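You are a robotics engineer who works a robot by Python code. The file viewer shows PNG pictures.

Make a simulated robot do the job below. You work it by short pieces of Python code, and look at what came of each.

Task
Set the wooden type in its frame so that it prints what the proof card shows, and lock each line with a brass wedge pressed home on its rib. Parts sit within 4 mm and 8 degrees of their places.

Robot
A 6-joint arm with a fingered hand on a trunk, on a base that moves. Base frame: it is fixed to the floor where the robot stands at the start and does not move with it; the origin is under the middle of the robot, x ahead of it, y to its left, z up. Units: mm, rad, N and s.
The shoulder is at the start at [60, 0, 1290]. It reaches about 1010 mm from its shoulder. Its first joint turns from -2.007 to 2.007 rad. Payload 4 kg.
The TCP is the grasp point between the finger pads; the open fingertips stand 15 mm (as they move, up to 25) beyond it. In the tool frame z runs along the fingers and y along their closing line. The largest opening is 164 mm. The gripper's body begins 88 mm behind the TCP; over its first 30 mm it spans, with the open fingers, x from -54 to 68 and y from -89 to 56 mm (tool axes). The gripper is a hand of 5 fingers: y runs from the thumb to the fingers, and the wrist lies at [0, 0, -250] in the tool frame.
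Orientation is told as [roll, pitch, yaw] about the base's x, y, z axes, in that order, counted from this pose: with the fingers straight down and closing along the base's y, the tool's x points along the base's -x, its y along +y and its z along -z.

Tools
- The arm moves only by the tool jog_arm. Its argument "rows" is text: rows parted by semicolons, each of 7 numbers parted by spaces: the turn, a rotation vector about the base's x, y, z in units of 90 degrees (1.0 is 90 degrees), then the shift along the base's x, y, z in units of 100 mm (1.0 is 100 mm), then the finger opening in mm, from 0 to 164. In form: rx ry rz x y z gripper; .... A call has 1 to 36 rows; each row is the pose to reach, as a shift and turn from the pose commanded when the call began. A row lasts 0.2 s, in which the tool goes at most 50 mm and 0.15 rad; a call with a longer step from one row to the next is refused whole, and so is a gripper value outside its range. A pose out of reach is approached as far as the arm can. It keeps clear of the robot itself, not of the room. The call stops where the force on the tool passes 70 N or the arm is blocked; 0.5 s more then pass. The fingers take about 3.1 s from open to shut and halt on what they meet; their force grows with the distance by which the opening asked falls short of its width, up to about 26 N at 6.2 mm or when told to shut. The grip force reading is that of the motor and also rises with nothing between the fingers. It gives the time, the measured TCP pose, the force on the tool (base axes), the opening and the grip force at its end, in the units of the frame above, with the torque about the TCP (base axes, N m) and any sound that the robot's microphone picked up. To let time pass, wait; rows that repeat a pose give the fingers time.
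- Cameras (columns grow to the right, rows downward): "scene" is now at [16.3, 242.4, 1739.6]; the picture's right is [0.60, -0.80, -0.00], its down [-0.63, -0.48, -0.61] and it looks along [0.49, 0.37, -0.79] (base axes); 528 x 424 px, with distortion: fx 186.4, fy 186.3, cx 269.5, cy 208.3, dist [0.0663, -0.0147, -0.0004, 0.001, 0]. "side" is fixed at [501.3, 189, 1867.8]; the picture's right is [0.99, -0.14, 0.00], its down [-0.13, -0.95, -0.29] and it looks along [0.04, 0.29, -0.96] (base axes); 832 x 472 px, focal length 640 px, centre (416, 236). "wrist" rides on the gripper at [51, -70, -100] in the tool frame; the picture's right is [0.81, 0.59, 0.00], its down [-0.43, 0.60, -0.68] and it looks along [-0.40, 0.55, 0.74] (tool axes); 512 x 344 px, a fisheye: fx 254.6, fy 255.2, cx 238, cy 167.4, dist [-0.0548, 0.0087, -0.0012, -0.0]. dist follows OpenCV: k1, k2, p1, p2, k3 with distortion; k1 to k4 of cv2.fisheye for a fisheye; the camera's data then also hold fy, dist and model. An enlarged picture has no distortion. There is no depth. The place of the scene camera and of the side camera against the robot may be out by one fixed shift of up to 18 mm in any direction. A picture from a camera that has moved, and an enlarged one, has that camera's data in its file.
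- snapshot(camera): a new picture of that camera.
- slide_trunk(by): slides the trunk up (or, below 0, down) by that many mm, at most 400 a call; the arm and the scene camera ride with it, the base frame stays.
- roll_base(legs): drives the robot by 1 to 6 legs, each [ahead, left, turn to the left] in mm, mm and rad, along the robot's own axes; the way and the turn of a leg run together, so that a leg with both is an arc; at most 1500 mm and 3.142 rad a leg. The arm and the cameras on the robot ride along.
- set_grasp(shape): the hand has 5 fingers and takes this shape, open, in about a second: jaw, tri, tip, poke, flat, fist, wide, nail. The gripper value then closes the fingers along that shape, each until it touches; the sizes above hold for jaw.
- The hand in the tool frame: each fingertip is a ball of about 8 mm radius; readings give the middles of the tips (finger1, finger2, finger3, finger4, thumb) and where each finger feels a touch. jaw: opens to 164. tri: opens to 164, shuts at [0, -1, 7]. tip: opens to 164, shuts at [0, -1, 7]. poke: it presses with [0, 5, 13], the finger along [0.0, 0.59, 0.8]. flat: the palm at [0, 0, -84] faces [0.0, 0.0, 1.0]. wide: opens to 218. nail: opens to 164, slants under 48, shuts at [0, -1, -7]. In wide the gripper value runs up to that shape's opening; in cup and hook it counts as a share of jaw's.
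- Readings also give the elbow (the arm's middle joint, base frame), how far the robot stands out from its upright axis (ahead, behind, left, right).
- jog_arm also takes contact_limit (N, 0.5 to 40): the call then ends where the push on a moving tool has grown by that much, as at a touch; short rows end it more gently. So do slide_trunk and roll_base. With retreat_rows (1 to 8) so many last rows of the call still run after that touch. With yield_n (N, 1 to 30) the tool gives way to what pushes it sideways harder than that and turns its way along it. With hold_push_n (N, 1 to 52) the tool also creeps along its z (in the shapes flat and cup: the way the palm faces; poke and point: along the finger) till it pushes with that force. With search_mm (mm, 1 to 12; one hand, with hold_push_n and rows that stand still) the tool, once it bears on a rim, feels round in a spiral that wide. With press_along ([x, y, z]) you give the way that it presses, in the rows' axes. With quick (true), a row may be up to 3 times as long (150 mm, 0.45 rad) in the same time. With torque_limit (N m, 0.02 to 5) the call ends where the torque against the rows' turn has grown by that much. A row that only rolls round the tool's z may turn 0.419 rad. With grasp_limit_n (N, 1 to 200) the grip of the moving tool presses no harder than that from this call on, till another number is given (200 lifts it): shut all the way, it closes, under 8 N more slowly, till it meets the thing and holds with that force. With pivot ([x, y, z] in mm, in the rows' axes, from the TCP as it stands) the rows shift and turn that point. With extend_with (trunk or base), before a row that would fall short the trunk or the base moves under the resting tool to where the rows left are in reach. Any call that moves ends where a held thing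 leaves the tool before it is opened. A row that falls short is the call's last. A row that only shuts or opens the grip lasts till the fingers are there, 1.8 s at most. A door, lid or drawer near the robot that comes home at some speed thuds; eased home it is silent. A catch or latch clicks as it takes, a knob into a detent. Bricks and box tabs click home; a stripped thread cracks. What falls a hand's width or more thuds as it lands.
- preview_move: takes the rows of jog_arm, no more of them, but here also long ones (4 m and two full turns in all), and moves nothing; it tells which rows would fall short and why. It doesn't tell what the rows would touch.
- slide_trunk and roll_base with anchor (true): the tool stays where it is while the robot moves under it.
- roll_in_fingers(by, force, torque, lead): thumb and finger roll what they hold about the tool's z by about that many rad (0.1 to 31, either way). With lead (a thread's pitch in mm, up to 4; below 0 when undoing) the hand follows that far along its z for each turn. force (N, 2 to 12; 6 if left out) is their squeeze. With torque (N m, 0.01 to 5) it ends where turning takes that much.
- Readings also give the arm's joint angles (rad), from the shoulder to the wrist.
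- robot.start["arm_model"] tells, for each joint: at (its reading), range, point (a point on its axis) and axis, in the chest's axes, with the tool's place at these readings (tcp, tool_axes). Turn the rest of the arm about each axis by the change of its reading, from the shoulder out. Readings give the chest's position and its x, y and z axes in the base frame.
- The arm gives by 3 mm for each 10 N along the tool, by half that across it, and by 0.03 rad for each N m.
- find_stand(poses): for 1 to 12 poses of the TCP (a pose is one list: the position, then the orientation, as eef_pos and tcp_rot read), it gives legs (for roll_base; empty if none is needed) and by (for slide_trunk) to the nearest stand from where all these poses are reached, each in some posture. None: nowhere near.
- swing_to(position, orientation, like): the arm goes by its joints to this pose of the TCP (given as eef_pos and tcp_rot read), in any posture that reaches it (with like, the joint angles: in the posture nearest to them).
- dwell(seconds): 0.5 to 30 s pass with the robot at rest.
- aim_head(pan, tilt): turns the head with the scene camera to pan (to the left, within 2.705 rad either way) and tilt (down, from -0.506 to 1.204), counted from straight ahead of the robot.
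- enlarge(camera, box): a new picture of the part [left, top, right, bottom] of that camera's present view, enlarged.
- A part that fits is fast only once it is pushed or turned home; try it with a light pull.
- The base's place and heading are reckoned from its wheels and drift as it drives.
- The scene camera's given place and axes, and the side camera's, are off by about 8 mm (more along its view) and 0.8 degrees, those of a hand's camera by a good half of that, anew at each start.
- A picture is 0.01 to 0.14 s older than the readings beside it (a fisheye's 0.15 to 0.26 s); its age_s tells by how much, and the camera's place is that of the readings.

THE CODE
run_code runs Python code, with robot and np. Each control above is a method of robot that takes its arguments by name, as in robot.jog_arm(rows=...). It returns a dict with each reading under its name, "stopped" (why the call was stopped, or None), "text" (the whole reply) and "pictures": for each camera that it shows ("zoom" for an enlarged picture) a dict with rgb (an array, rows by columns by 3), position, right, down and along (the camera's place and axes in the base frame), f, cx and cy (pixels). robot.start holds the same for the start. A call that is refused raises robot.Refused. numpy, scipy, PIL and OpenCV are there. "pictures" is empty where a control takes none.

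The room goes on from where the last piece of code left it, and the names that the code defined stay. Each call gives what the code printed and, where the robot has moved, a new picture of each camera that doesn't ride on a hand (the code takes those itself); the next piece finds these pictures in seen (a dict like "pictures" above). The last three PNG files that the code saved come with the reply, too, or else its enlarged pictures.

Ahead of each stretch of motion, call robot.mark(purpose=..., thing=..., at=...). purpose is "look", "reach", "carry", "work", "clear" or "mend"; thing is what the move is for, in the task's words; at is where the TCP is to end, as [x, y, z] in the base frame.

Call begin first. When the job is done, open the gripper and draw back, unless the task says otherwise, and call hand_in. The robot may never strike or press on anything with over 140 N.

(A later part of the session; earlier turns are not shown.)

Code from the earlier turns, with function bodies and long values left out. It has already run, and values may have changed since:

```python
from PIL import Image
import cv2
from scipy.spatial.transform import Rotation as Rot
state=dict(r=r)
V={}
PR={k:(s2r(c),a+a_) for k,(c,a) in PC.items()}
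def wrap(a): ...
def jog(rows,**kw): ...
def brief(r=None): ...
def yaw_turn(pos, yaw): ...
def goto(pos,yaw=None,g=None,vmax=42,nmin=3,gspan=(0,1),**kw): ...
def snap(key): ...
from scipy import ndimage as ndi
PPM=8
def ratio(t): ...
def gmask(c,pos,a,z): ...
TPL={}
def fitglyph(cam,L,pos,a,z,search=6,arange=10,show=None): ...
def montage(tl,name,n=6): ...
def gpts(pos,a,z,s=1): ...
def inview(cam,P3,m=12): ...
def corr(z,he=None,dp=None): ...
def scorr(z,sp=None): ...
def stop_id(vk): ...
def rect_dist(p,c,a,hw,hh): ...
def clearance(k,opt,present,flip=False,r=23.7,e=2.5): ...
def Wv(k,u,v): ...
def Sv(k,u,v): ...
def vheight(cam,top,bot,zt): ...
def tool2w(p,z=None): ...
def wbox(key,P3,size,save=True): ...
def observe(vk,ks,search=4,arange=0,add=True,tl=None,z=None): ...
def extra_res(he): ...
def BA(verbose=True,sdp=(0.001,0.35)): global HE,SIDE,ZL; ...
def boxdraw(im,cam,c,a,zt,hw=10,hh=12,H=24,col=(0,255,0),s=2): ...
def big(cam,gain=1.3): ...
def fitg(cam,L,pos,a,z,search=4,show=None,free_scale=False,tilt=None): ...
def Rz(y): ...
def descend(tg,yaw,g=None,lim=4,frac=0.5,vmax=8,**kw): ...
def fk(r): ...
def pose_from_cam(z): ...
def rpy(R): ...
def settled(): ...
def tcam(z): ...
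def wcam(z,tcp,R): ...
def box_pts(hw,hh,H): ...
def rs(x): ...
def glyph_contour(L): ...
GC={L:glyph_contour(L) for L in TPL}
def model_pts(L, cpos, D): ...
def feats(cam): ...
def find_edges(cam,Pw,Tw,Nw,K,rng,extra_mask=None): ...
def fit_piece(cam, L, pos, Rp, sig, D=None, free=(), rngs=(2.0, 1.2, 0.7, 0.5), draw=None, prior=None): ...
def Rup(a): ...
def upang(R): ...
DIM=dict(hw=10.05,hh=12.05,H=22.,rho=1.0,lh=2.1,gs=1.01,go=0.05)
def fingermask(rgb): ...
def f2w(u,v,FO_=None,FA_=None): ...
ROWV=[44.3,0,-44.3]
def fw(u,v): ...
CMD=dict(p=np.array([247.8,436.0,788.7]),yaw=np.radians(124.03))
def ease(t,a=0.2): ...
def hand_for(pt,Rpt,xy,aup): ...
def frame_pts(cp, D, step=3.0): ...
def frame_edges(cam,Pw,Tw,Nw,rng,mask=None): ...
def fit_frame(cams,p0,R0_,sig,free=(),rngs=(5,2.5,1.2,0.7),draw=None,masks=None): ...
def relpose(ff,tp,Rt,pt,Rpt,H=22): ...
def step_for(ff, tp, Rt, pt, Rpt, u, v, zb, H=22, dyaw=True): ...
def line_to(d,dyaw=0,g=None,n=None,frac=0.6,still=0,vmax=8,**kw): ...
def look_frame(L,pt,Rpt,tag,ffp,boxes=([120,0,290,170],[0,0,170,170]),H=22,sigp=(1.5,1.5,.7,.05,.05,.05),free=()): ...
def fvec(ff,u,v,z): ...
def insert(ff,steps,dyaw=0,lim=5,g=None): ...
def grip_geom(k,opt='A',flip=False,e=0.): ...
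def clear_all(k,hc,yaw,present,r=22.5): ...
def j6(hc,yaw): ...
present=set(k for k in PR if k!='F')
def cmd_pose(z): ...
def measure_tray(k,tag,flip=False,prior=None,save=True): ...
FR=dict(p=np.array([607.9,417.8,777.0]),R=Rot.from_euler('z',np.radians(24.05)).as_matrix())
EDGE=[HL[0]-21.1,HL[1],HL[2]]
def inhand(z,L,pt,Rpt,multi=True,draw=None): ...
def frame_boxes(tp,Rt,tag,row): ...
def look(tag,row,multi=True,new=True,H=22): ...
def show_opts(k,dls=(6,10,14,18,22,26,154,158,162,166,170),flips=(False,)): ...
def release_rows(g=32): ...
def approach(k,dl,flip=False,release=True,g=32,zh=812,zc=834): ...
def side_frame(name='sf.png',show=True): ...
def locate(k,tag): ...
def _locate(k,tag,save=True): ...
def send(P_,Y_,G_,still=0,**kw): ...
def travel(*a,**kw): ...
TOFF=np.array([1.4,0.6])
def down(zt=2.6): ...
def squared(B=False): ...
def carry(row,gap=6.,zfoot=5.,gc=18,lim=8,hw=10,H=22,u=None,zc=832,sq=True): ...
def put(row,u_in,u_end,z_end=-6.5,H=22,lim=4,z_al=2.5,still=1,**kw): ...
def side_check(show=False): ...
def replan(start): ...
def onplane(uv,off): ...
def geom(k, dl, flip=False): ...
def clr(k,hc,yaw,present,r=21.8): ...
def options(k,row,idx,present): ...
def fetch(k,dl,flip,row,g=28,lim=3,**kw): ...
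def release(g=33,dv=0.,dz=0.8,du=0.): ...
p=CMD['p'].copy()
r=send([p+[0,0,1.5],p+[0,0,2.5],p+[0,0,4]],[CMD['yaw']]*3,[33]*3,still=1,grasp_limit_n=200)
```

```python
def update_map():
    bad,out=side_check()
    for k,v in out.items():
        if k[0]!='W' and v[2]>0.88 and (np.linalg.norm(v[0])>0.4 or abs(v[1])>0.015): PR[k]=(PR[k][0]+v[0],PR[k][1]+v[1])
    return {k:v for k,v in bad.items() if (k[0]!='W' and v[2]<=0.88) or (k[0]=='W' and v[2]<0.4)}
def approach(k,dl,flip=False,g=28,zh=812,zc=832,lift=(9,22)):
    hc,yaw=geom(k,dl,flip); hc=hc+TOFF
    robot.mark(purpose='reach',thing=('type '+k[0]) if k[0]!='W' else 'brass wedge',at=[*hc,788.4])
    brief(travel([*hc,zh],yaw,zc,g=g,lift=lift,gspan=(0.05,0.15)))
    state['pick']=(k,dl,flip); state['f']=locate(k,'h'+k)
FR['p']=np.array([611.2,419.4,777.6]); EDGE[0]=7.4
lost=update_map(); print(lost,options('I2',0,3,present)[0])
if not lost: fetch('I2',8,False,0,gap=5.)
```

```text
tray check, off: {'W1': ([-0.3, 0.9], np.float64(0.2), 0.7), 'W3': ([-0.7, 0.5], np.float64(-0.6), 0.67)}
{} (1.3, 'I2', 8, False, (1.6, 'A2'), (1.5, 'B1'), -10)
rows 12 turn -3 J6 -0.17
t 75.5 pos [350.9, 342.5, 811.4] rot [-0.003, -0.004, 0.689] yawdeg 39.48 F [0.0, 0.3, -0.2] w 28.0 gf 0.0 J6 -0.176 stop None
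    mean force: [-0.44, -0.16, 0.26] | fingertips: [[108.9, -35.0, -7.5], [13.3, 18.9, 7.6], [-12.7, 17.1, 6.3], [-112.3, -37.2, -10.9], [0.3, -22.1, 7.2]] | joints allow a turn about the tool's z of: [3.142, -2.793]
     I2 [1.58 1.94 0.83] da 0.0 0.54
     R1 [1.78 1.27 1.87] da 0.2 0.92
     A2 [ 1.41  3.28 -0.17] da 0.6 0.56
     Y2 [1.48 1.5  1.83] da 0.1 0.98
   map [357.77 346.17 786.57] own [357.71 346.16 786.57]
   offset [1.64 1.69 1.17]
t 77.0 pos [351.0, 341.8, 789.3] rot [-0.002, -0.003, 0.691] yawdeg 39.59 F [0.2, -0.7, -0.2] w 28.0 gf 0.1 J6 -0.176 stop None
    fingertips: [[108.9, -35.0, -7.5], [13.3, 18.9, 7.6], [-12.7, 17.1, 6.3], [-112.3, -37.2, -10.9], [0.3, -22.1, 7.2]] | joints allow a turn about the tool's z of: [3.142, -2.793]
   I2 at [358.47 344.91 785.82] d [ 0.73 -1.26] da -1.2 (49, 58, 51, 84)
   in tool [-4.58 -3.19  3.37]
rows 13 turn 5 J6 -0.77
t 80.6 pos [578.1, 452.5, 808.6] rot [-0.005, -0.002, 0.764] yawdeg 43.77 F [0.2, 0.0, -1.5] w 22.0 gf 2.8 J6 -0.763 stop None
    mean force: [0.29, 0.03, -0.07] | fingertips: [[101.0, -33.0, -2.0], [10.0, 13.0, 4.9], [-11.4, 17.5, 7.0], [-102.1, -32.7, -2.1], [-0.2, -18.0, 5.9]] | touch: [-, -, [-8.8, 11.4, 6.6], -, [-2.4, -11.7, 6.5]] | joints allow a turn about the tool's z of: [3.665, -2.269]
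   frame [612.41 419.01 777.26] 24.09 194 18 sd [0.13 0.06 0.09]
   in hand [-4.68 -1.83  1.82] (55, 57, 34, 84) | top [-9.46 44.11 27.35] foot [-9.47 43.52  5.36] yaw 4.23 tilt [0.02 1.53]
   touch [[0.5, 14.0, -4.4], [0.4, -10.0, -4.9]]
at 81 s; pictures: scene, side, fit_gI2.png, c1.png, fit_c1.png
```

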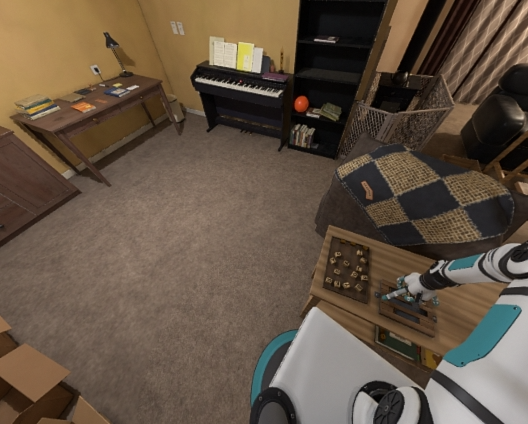

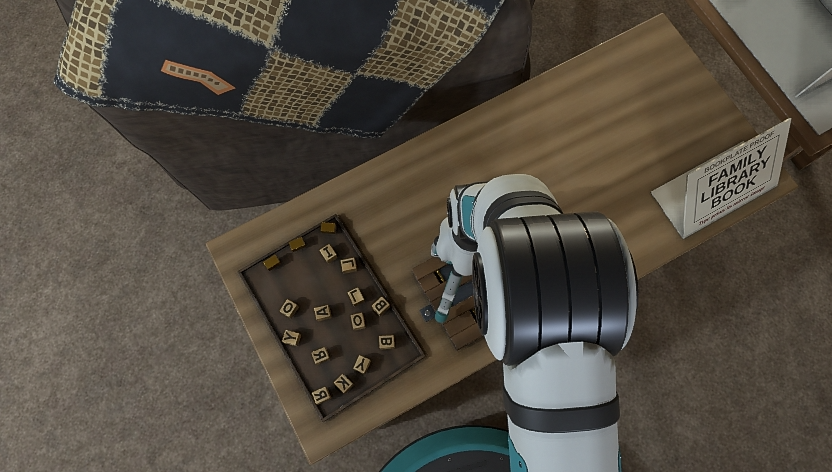

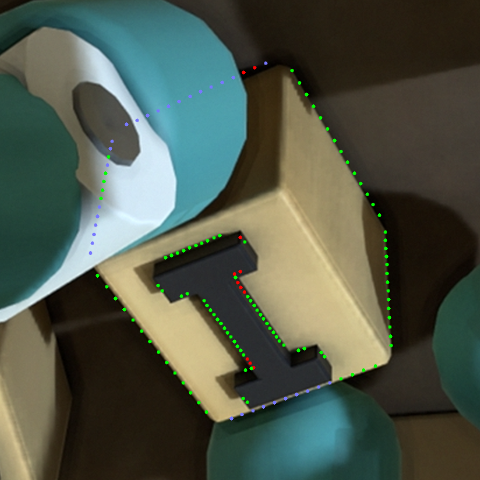

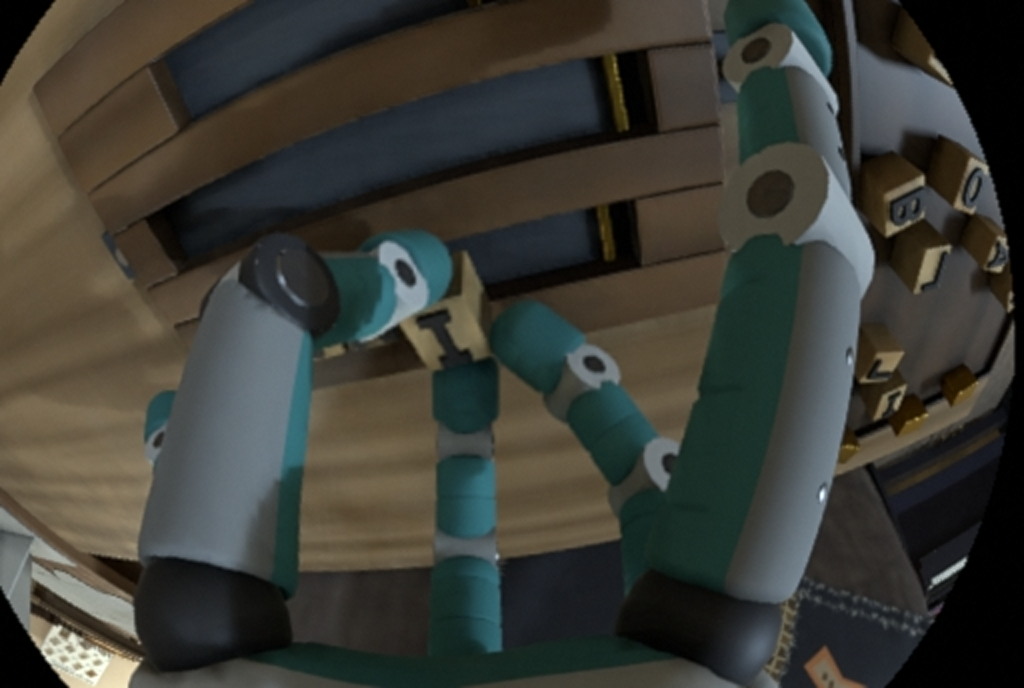

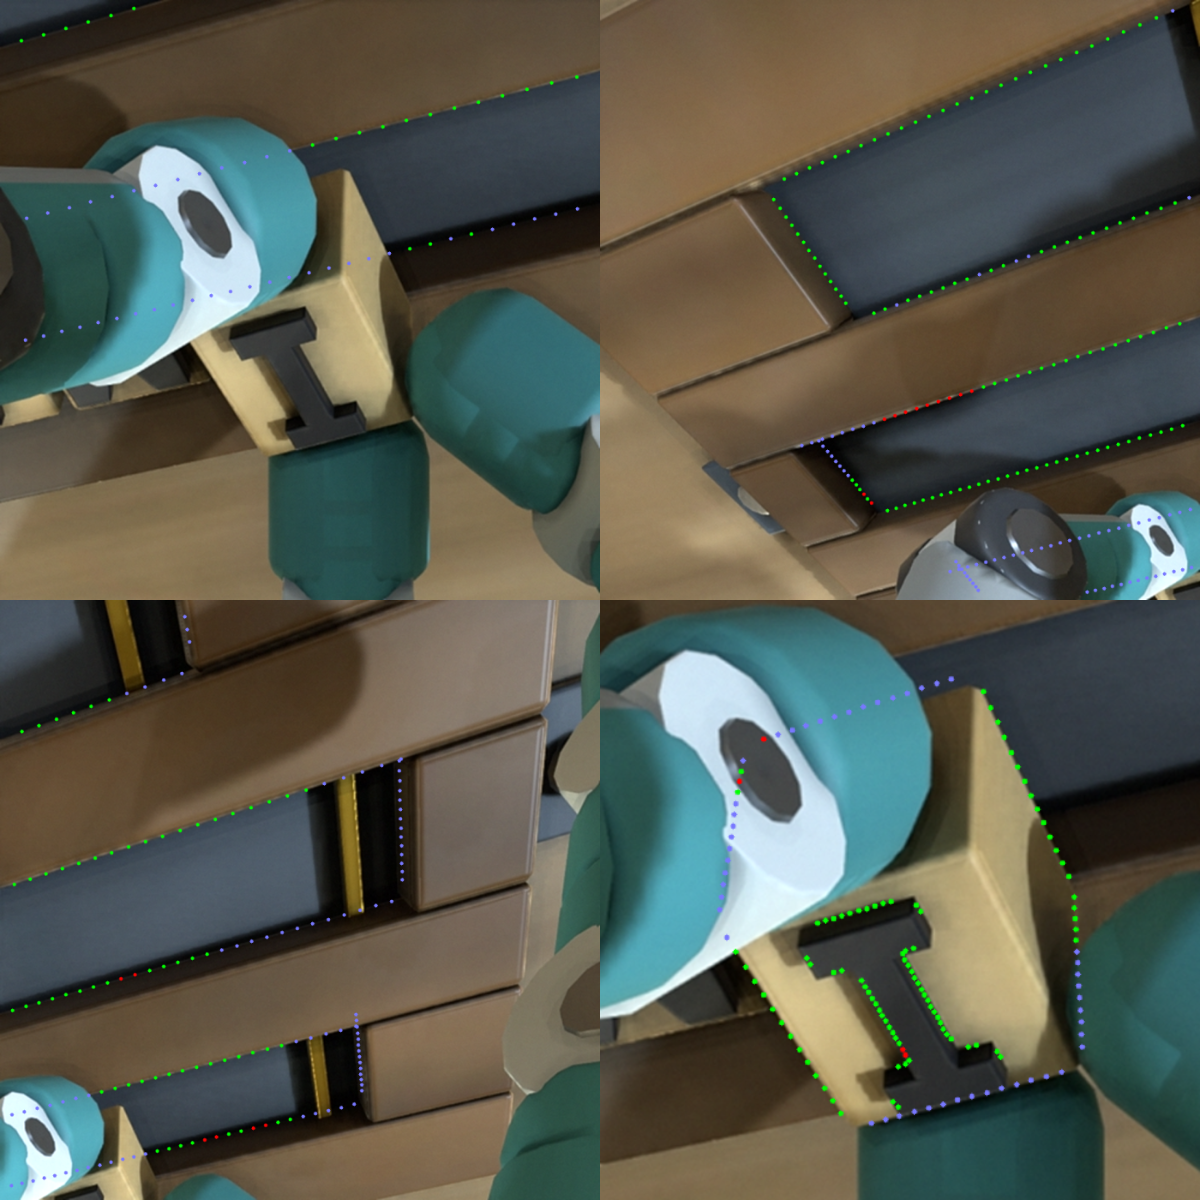

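```python
# per-letter offset of the glyph against the block, and the block's foot shape, from clear tray views
views=[('v3m','M'),('v3o','O1'),('v2m','M'),('v2o','O1'),('v3p','F')]+[('v1a',k) for k in ('I1','L1','A1')]+[('v1b',k) for k in ('L2','B1','B2','O2','I2','Y2','K','R1','R2')]
P0={'M':(np.array([295.54,464.16]),np.radians(-103.4))}
_mp=model_pts
def model_pts(L,cpos,D):
    Pn,Tn,Nn,K=_mp(L,cpos,D)
    if L in GC: Pn=Pn.copy(); o=GOFF.get(L,(0,0)); Pn[K==0,:2]+=[o[0]+D.get('ox',0),o[1]+D.get('oy',0)]
    return Pn,Tn,Nn,K
GOFF={}
for H_,rho in ((22,1.0),(21.4,1.0),(21.4,.6),(21,.6),(22,.6),(21,.3)):
    tot=0; zs=[]; offs={}
    for vk,k in views:
        cam=corr(V[vk]); c,a=P0.get(k,PR[k]); g=fitg(cam,k[0],c+[1,0],a,788,search=3) if (vk,k) not in state else state[(vk,k)]; state[(vk,k)]=g
        f=fit_piece(cam,k[0],[*g[0],785.8],Rup(a),[4,4,2.5,.003,.003,.02],D={**DIM,'H':H_,'rho':rho,'ox':0.,'oy':0.},free=('ox','oy'),rngs=(1.5,.8,.5))
        tot+=f['inl'][2]; zs.append(f['p'][2]); offs.setdefault(k[0],[]).append([f['D']['ox'],f['D']['oy']])
    print(H_,rho,tot,np.round(zs,1)); print('   ',{L:np.mean(v,0).round(2).tolist() for L,v in offs.items()})
```

```text
22 1.0 1188 [786.8 786.1 787.3 786.3 783.3 784.6 787.8 785.5 785.8 785.8 783.1 782.2 786.6 787.8 786.6 783.6 784. ]
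    {'M': [-0.02, -0.01], 'O': [-0.07, -0.2], 'F': [0.06, -0.28], 'I': [0.18, -0.05], 'L': [0.03, 0.09], 'A': [-0.13, -0.27], 'B': [-0.12, 0.08], 'Y': [-0.19, -0.05], 'K': [-0.48, -0.43], 'R': [-0.43, -0.21]}
21.4 1.0 1154 [787.  786.7 787.4 786.9 783.6 784.6 788.2 784.3 786.  786.2 783.4 781.4 787.  789.2 788.2 784.1 783.7]
    {'M': [0.03, -0.05], 'O': [-0.13, -0.31], 'F': [0.27, -0.38], 'I': [0.14, -0.08], 'L': [0.06, 0.13], 'A': [-0.26, -0.28], 'B': [0.09, 0.03], 'Y': [-0.17, 0.13], 'K': [-0.7, -0.53], 'R': [-0.22, -0.41]}
21.4 0.6 1153 [786.  785.7 786.3 785.9 782.7 784.3 787.  785.6 784.9 784.9 782.9 781.8 785.5 787.7 786.3 782.6 783.2]
    {'M': [0.03, -0.13], 'O': [0.07, -0.08], 'F': [0.42, -0.37], 'I': [0.05, -0.02], 'L': [0.11, 0.11], 'A': [-0.01, -0.15], 'B': [-0.01, 0.06], 'Y': [-0.21, 0.18], 'K': [-0.75, -0.54], 'R': [-0.22, -0.32]}
21 0.6 1135 [786.2 786.  786.2 786.3 783.2 781.9 787.5 786.3 784.8 784.8 782.3 781.7 785.6 788.4 787.4 783.8 783. ]
    {'M': [0.06, -0.14], 'O': [0.07, -0.11], 'F': [0.5, -0.41], 'I': [0.09, -0.16], 'L': [0.11, 0.14], 'A': [0.0, -0.11], 'B': [-0.13, 0.04], 'Y': [-0.22, 0.34], 'K': [-0.84, -0.64], 'R': [-0.12, -0.69]}
22 0.6 1221 [786.  785.1 786.1 785.2 782.5 783.3 786.4 784.5 784.4 784.8 782.6 782.4 784.8 786.5 784.7 781.3 782.1]
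    {'M': [-0.02, -0.07], 'O': [-0.03, -0.13], 'F': [0.14, -0.26], 'I': [0.11, -0.01], 'L': [0.09, 0.06], 'A': [-0.09, -0.2], 'B': [-0.17, 0.1], 'Y': [-0.18, -0.1], 'K': [-0.5, -0.41], 'R': [-0.36, -0.14]}
21 0.3 1140 [785.7 785.3 785.4 785.6 782.5 784.4 786.6 785.3 784.3 783.9 782.1 781.1 784.6 787.3 786.1 782.3 782. ]
    {'M': [0.07, -0.17], 'O': [0.03, -0.19], 'F': [0.64, -0.39], 'I': [-0.04, 0.01], 'L': [0.17, 0.13], 'A': [0.06, -0.08], 'B': [-0.19, 0.06], 'Y': [-0.24, 0.33], 'K': [-0.88, -0.61], 'R': [-0.07, -0.62]}
at 81 s; pictures: none, as the robot has not moved
```

```python
DIM.update(rho=0.75)
GOFF={'M':(0,-.05),'O':(-.05,-.15),'F':(.1,-.25),'I':(.12,-.03),'L':(.06,.07),'A':(-.1,-.22),'B':(-.14,.09),'Y':(-.18,-.08),'K':(-.45,-.4),'R':(-.36,-.16)}
cam=tcam(V['c1p']); ray_=state['pt']-cam['position']; ray_/=ray_[2]; tl=[]
for dz in (-1.5,0,1.5,3):
    p0=state['pt']+ray_*dz; Rq=Rot.from_rotvec([0,0,0]).as_matrix()@Rz(np.radians(16)).T@Rup(np.pi/2)
    f=fit_piece(cam,'I',p0,Rq,[2.5,2.5,.05,.03,.06,.1],D={**DIM,'gs':1.0},free=('gs','lh'),draw=tl)
    print(dz,f['p'],f['inl'],np.degrees(Rot.from_matrix(f['R']@Rq.T).as_rotvec()),round(f['D']['gs'],3),round(f['D']['lh'],2))
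montage(tl,'fits.png',2)
a=V['c1']['rgb'].copy(); b=V['c2']['rgb']
Image.fromarray(cv2.resize(np.vstack([a[100:230,130:330],b[100:230,130:330]]),None,fx=5,fy=5,interpolation=cv2.INTER_CUBIC)).save('cmp.png')
```

```text
-1.5 [-3.6  -2.88  0.32] (52, 55, 33, 84) [ 0.47 -0.95 -0.56] 0.98 2.93
0 [-4.52 -1.82  1.82] (55, 55, 34, 84) [ 1.14 -0.03 -0.75] 1.009 2.72
1.5 [-5.48 -0.7   3.31] (54, 55, 33, 84) [ 0.8   0.73 -0.47] 1.03 2.57
3 [-6.34  0.37  4.81] (55, 55, 28, 84) [ 0.28  1.2  -0.46] 1.041 2.66
at 81 s; pictures: fits.png, cmp.png
```

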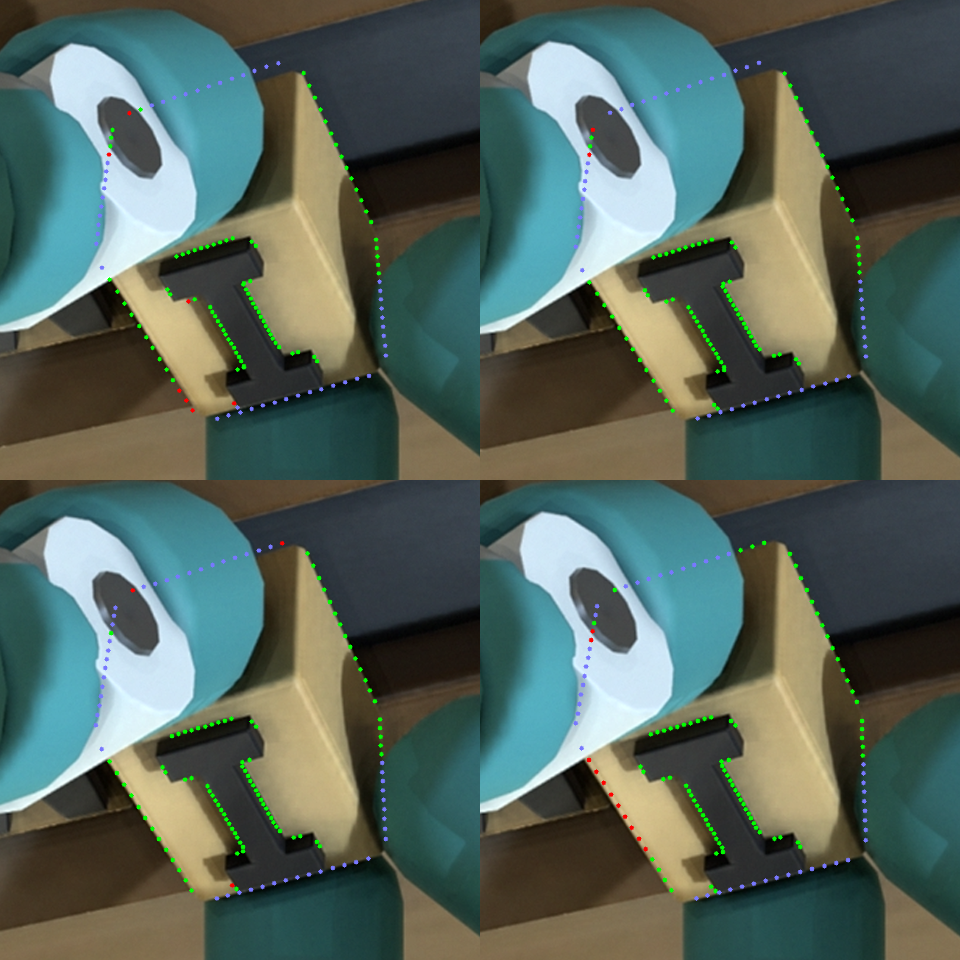

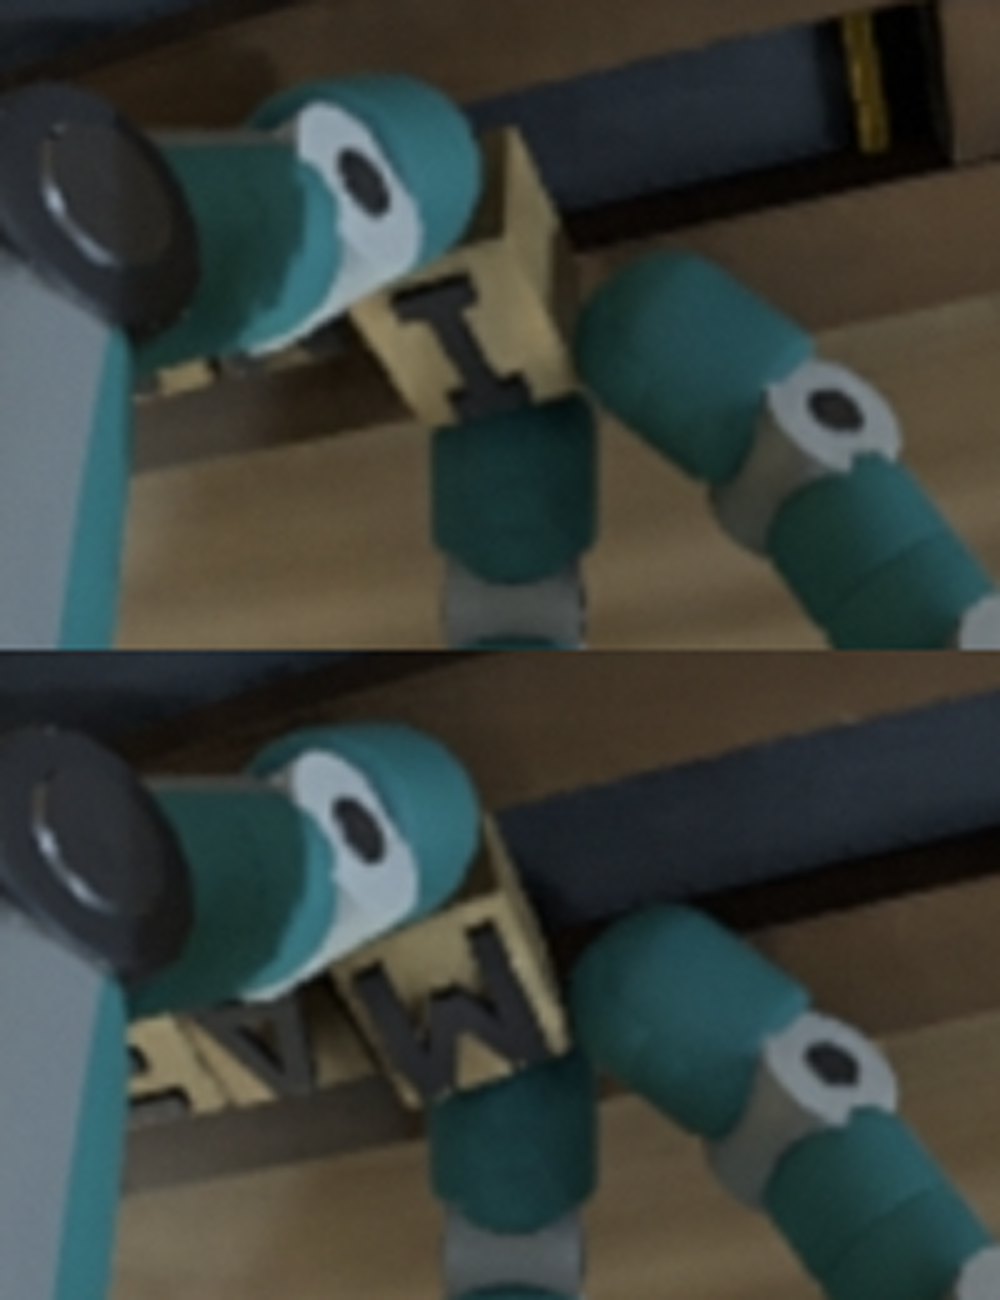

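```python
def _mp(L,cpos,D):
    Pn=[];Tn=[];Nn=[];K=[]
    if L in GC:
        g0,n=GC[L]; g=g0*D['gs']+n*D['go']; face=((cpos[:2]-g0)*n).sum(1)>0
        P3=np.c_[g,np.where(face,0,D['lh'])]; keep=np.ones(len(g),bool); Tm=TPL[L]
        for f_ in (0.35,0.7,1.0):
            q=g0+(cpos[:2]-g0)*(2.3*f_/(cpos[2]))+n*0.4
            keep&=~(face&(ndi.map_coordinates(Tm,[112-q[:,1]*PPM,96+q[:,0]*PPM],order=0)>0.5))
            q=g0-(cpos[:2]-g0)*(2.3*f_/(cpos[2]))+n*0.7
            keep&=~(~face&((ndi.map_coordinates(Tm,[112-q[:,1]*PPM,96+q[:,0]*PPM],order=0)>0.5)|(abs(q[:,0])>9.4)|(abs(q[:,1])>11.4)))
        for i in np.nonzero(keep)[0][::1]: Pn.append(P3[i]);Tn.append([-n[i,1],n[i,0],0]);Nn.append([*n[i],0]);K.append(0)
    hw,hh,H,rho=D['hw'],D['hh'],D['H'],D['rho']; half=np.array([hw,hh,H/2]); cen=np.array([0,0,-H/2]); E=np.eye(3)
    for ax in range(3):
        a,b=[i for i in range(3) if i!=ax]
        for sa in (1,-1):
            for sb in (1,-1):
                va=sa*(cpos[a]-cen[a])>half[a]; vb=sb*(cpos[b]-cen[b])>half[b]
                if not(va or vb): continue
                crease=va and vb
                if crease and (L in GC or ax==2): continue
                for t in np.linspace(-1,1,26)*(half[ax]-1.3):
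                    p=cen+E[ax]*t+E[a]*sa*(half[a]-rho)+E[b]*sb*(half[b]-rho); out=E[a]*sa+E[b]*sb
                    nn=np.cross(E[ax],p-cpos); nn/=np.linalg.norm(nn); nn*=np.sign(nn@out)
                    Pn.append(p+rho*(out/1.414 if crease else nn));Tn.append(E[ax]);Nn.append(nn);K.append(2 if crease else 1)
    return np.array(Pn),np.array(Tn),np.array(Nn),np.array(K)
DIM.update(lh=2.3,gs=1.015)
def inhand(z,L,pt,Rpt,multi=True,draw=None,held=True):
    cam=tcam(z); res=[]; k,dl,flip=state['pick']; B=dl>90; ax=0 if flip in ('L','R') else 1
    pc=np.array([5.5 if B else -5.5,-1.3,7.]); npin=np.array([0.31 if B else -0.31,0.95,0])
    def prior(p,R):
        n=R[:,ax]; return np.array([((p-pc)@n)/0.12,n[2]/0.012]) if held else np.zeros(1)
    starts=[(np.zeros(3),Rpt)]
    if multi:
        for da in (-0.08,0.08,-0.16): starts.append((np.zeros(3),Rot.from_euler('z',da*(-1 if B else 1)).as_matrix()@Rpt))
        for off in ([1.5,0,0],[-1.5,0,0],[0,0,1.5],[0,0,-1.5]): starts.append((np.array(off),Rpt))
    for off,Rq in starts:
        t2=[]; f=fit_piece(cam,L,pt+off,Rq,[2.5,2.5,2,.08,.08,.1],free=('gs',) if L in GC else (),draw=t2,prior=prior); res.append((f['inl'][0]+f['inl'][2],f,t2[0]))
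    s,f,im=max(res,key=lambda x:x[0])
    if draw is not None: draw.append(im)
    return f
look('c1',0,new=False,multi=True)
```

```text
frame [612.42 419.01 777.27] 24.1 190 20 sd [0.13 0.06 0.09]
   in hand [-5.14 -1.15  2.65] (57, 57, 63, 156) | top [-9.27 44.9  26.49] foot [-9.27 44.5   4.5 ] yaw 4.4 tilt [0.02 1.05]
   touch [[0.3, 13.1, -3.7], [0.1, -10.8, -4.0]]
at 81 s; pictures: fit_c1.png
```

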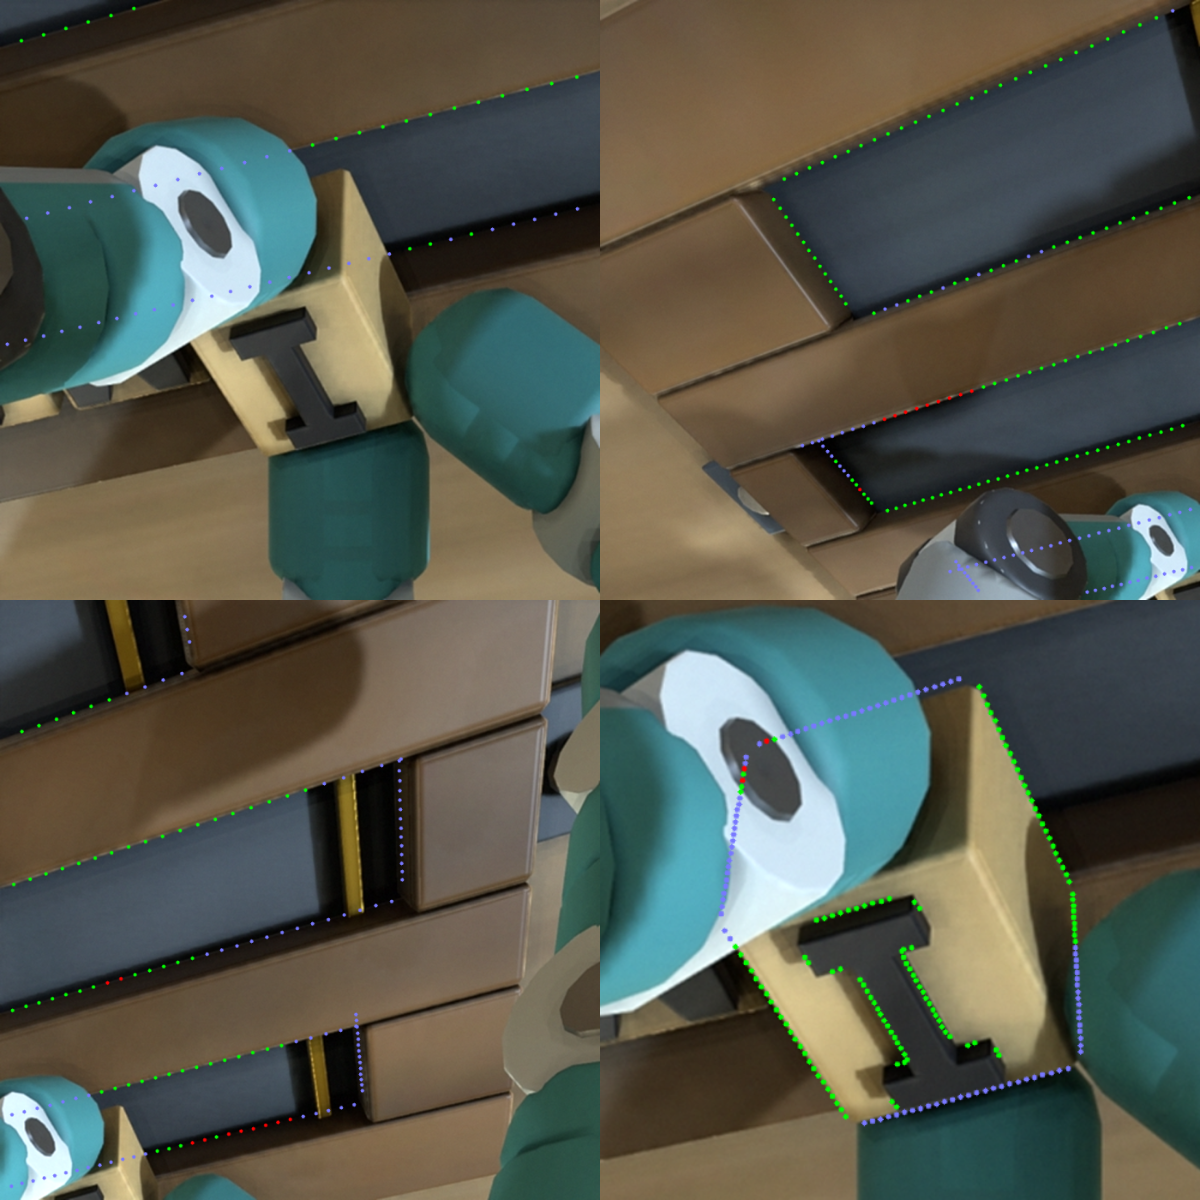

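```python
DIM.update(lh=2.55)
def inhand(z,L,pt,Rpt,multi=True,draw=None,held=True):
    cam=tcam(z); res=[]; k,dl,flip=state['pick']; B=dl>90; ax=0 if flip in ('L','R') else 1
    pc=np.array([5.5 if B else -5.5,-1.3,7.])
    def prior(p,R):
        n=R[:,ax]; return np.array([((p-pc)@n)/0.2,(n[2]+0.004)/0.004]) if held else np.zeros(1)
    starts=[(np.zeros(3),Rpt)]
    if multi:
        for da in (-0.08,0.08,-0.16): starts.append((np.zeros(3),Rot.from_euler('z',da*(-1 if B else 1)).as_matrix()@Rpt))
        for off in ([1.5,0,0],[-1.5,0,0],[0,0,1.5],[0,0,-1.5]): starts.append((np.array(off),Rpt))
    for off,Rq in starts:
        t2=[]; f=fit_piece(cam,L,pt+off,Rq,[2.5,2.5,2,.08,.08,.1],free=('gs','lh') if L in GC else (),draw=t2,prior=prior,rngs=(2,1.3,1.0,0.7)); res.append((f['inl'][0]+f['inl'][2],f,t2[0]))
    s,f,im=max(res,key=lambda x:x[0])
    if draw is not None: draw.append(im)
    return f
look('c1',0,new=False,multi=True)
```

```text
frame [612.44 419.02 777.25] 24.1 185 17 sd [0.13 0.06 0.09]
   in hand [-5.03 -1.22  2.59] (57, 57, 59, 156) | top [-9.38 44.8  26.56] foot [-9.32 44.81  4.56] yaw 4.54 tilt [-0.15 -0.02]
   touch [[0.4, 13.2, -4.0], [0.2, -10.8, -3.9]]
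at 81 s; pictures: fit_c1.png
```

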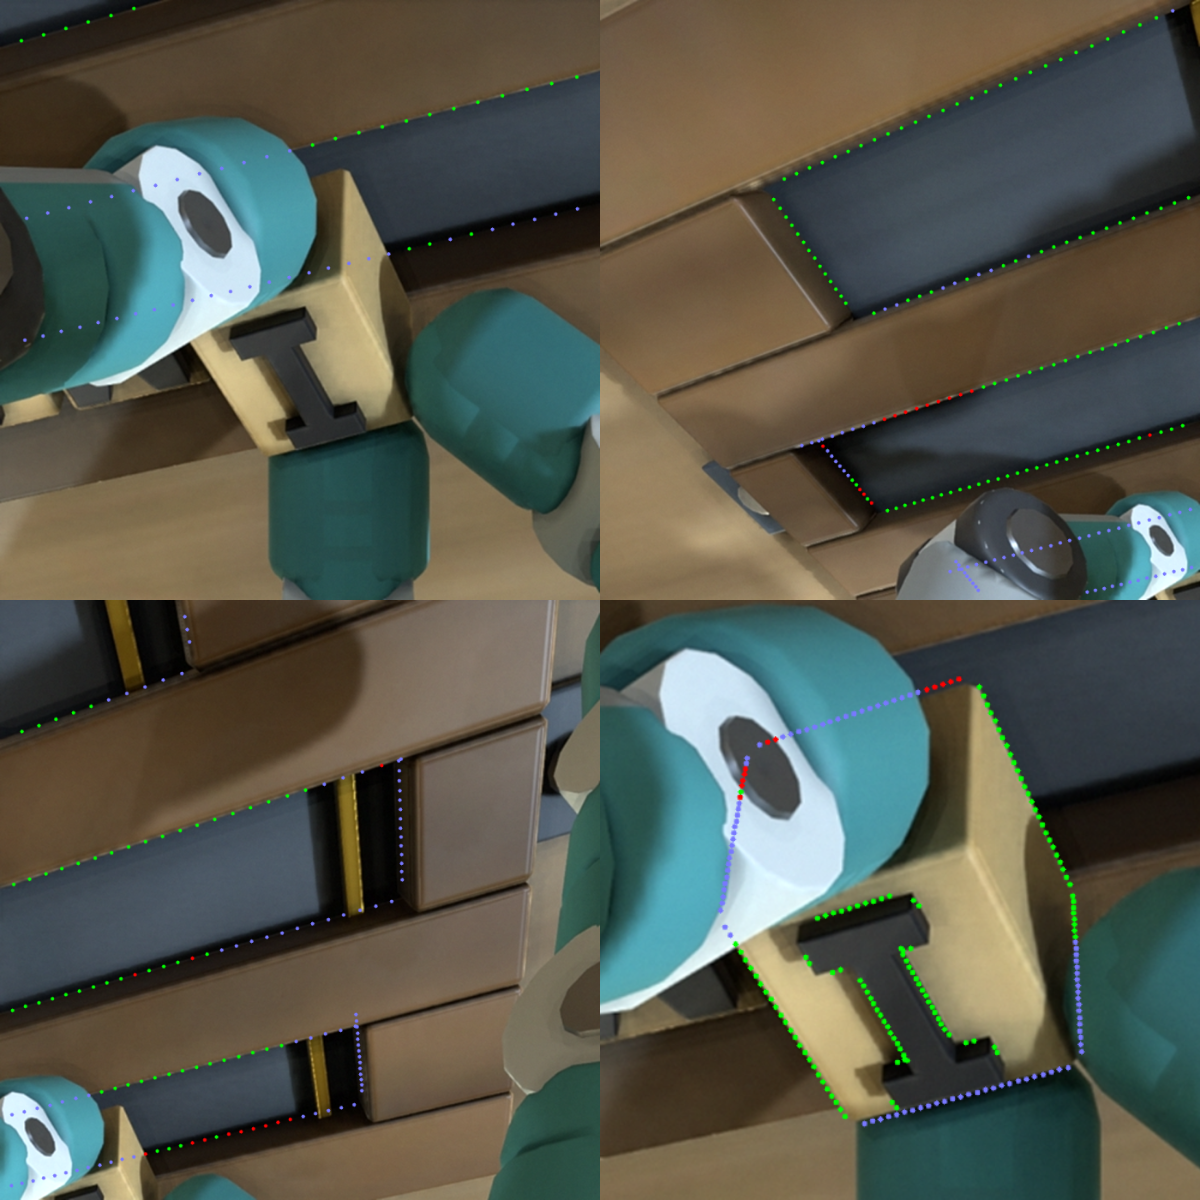

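```python
def put(row,u_in,u_end,z_end=None,H=22,lim=4,z_al=2.5,still=1,dv=0.,ybias=0.,**kw):
    ff,tp,Rt,pt,Rpt=[state[k] for k in ('ff','tp','Rt','pt','Rpt')]; v=ROWV[row]+dv; P_=[];Y_=[]
    if ybias: Rpt=Rt.T@Rot.from_euler('z',ybias).as_matrix()@Rt@Rpt
    if z_end is None: z_end=max(-7.0,17.8-pt[2]-H)
    d_al,dyw=step_for(ff,tp,Rt,pt,Rpt,u_in,v,z_al,H); n=max(1,int(np.ceil(max(abs(dyw)/0.1,np.linalg.norm(d_al)/4.5))))
    for i in range(1,n+1): P_.append(CMD['p']+d_al*i/n); Y_.append(CMD['yaw']+dyw*i/n)
    for u,z in ((u_in,0.6),(u_in,-2.0),(u_in+0.2*(u_end-u_in),0.6*z_end-1.4),(u_in+0.65*(u_end-u_in),z_end),(u_end,z_end)):
        P_.append(CMD['p']+step_for(ff,tp,Rt,pt,Rpt,u,v,z,H)[0]); Y_.append(CMD['yaw']+dyw)
    r=send(P_,Y_,[state['g']]*len(P_),contact_limit=lim,still=still,**kw); brief(r); print('   force in frame axes',np.array(r['force'])@ff['R'],'torque',r['wrist_torque']); return r
r=put(0,-4.9,0.4,dv=-0.2,ybias=np.radians(-0.8))
look('c2',0,multi=False)
```

```text
t 82.6 pos [586.7, 457.8, 794.6] rot [-0.006, -0.002, 0.703] yawdeg 40.28 F [-1.7, -0.1, 0.9] w 22.0 gf 2.9 J6 -0.712 stop None
    fingertips: [[101.0, -33.0, -2.0], [10.0, 13.0, 4.9], [-11.0, 16.2, 5.8], [-102.1, -32.7, -2.1], [-0.2, -18.0, 5.9]] | touch: [-, [2.8, 10.6, 5.6], [-10.3, 10.7, 9.2], -, [-1.6, -12.1, 6.6]] | joints allow a turn about the tool's z of: [3.665, -2.269]
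   force in frame axes [-1.59  0.6   0.9 ] torque [-0.02, 0.01, -0.01]
   frame [612.61 418.86 777.75] 24.0 121 19 sd [0.17 0.1  0.12]
   in hand [-4.34 -1.06  2.15] (54, 57, 56, 156) | top [-0.49 44.27 15.18] foot [-0.34 44.31 -6.82] yaw 0.74 tilt [-0.38 -0.11]
   touch [[-10.0, 9.3, -3.4], [2.6, 12.9, -7.1], [0.3, -11.4, -4.4]]
at 83 s; pictures: scene, side, c2.png, fit_c2.png
```

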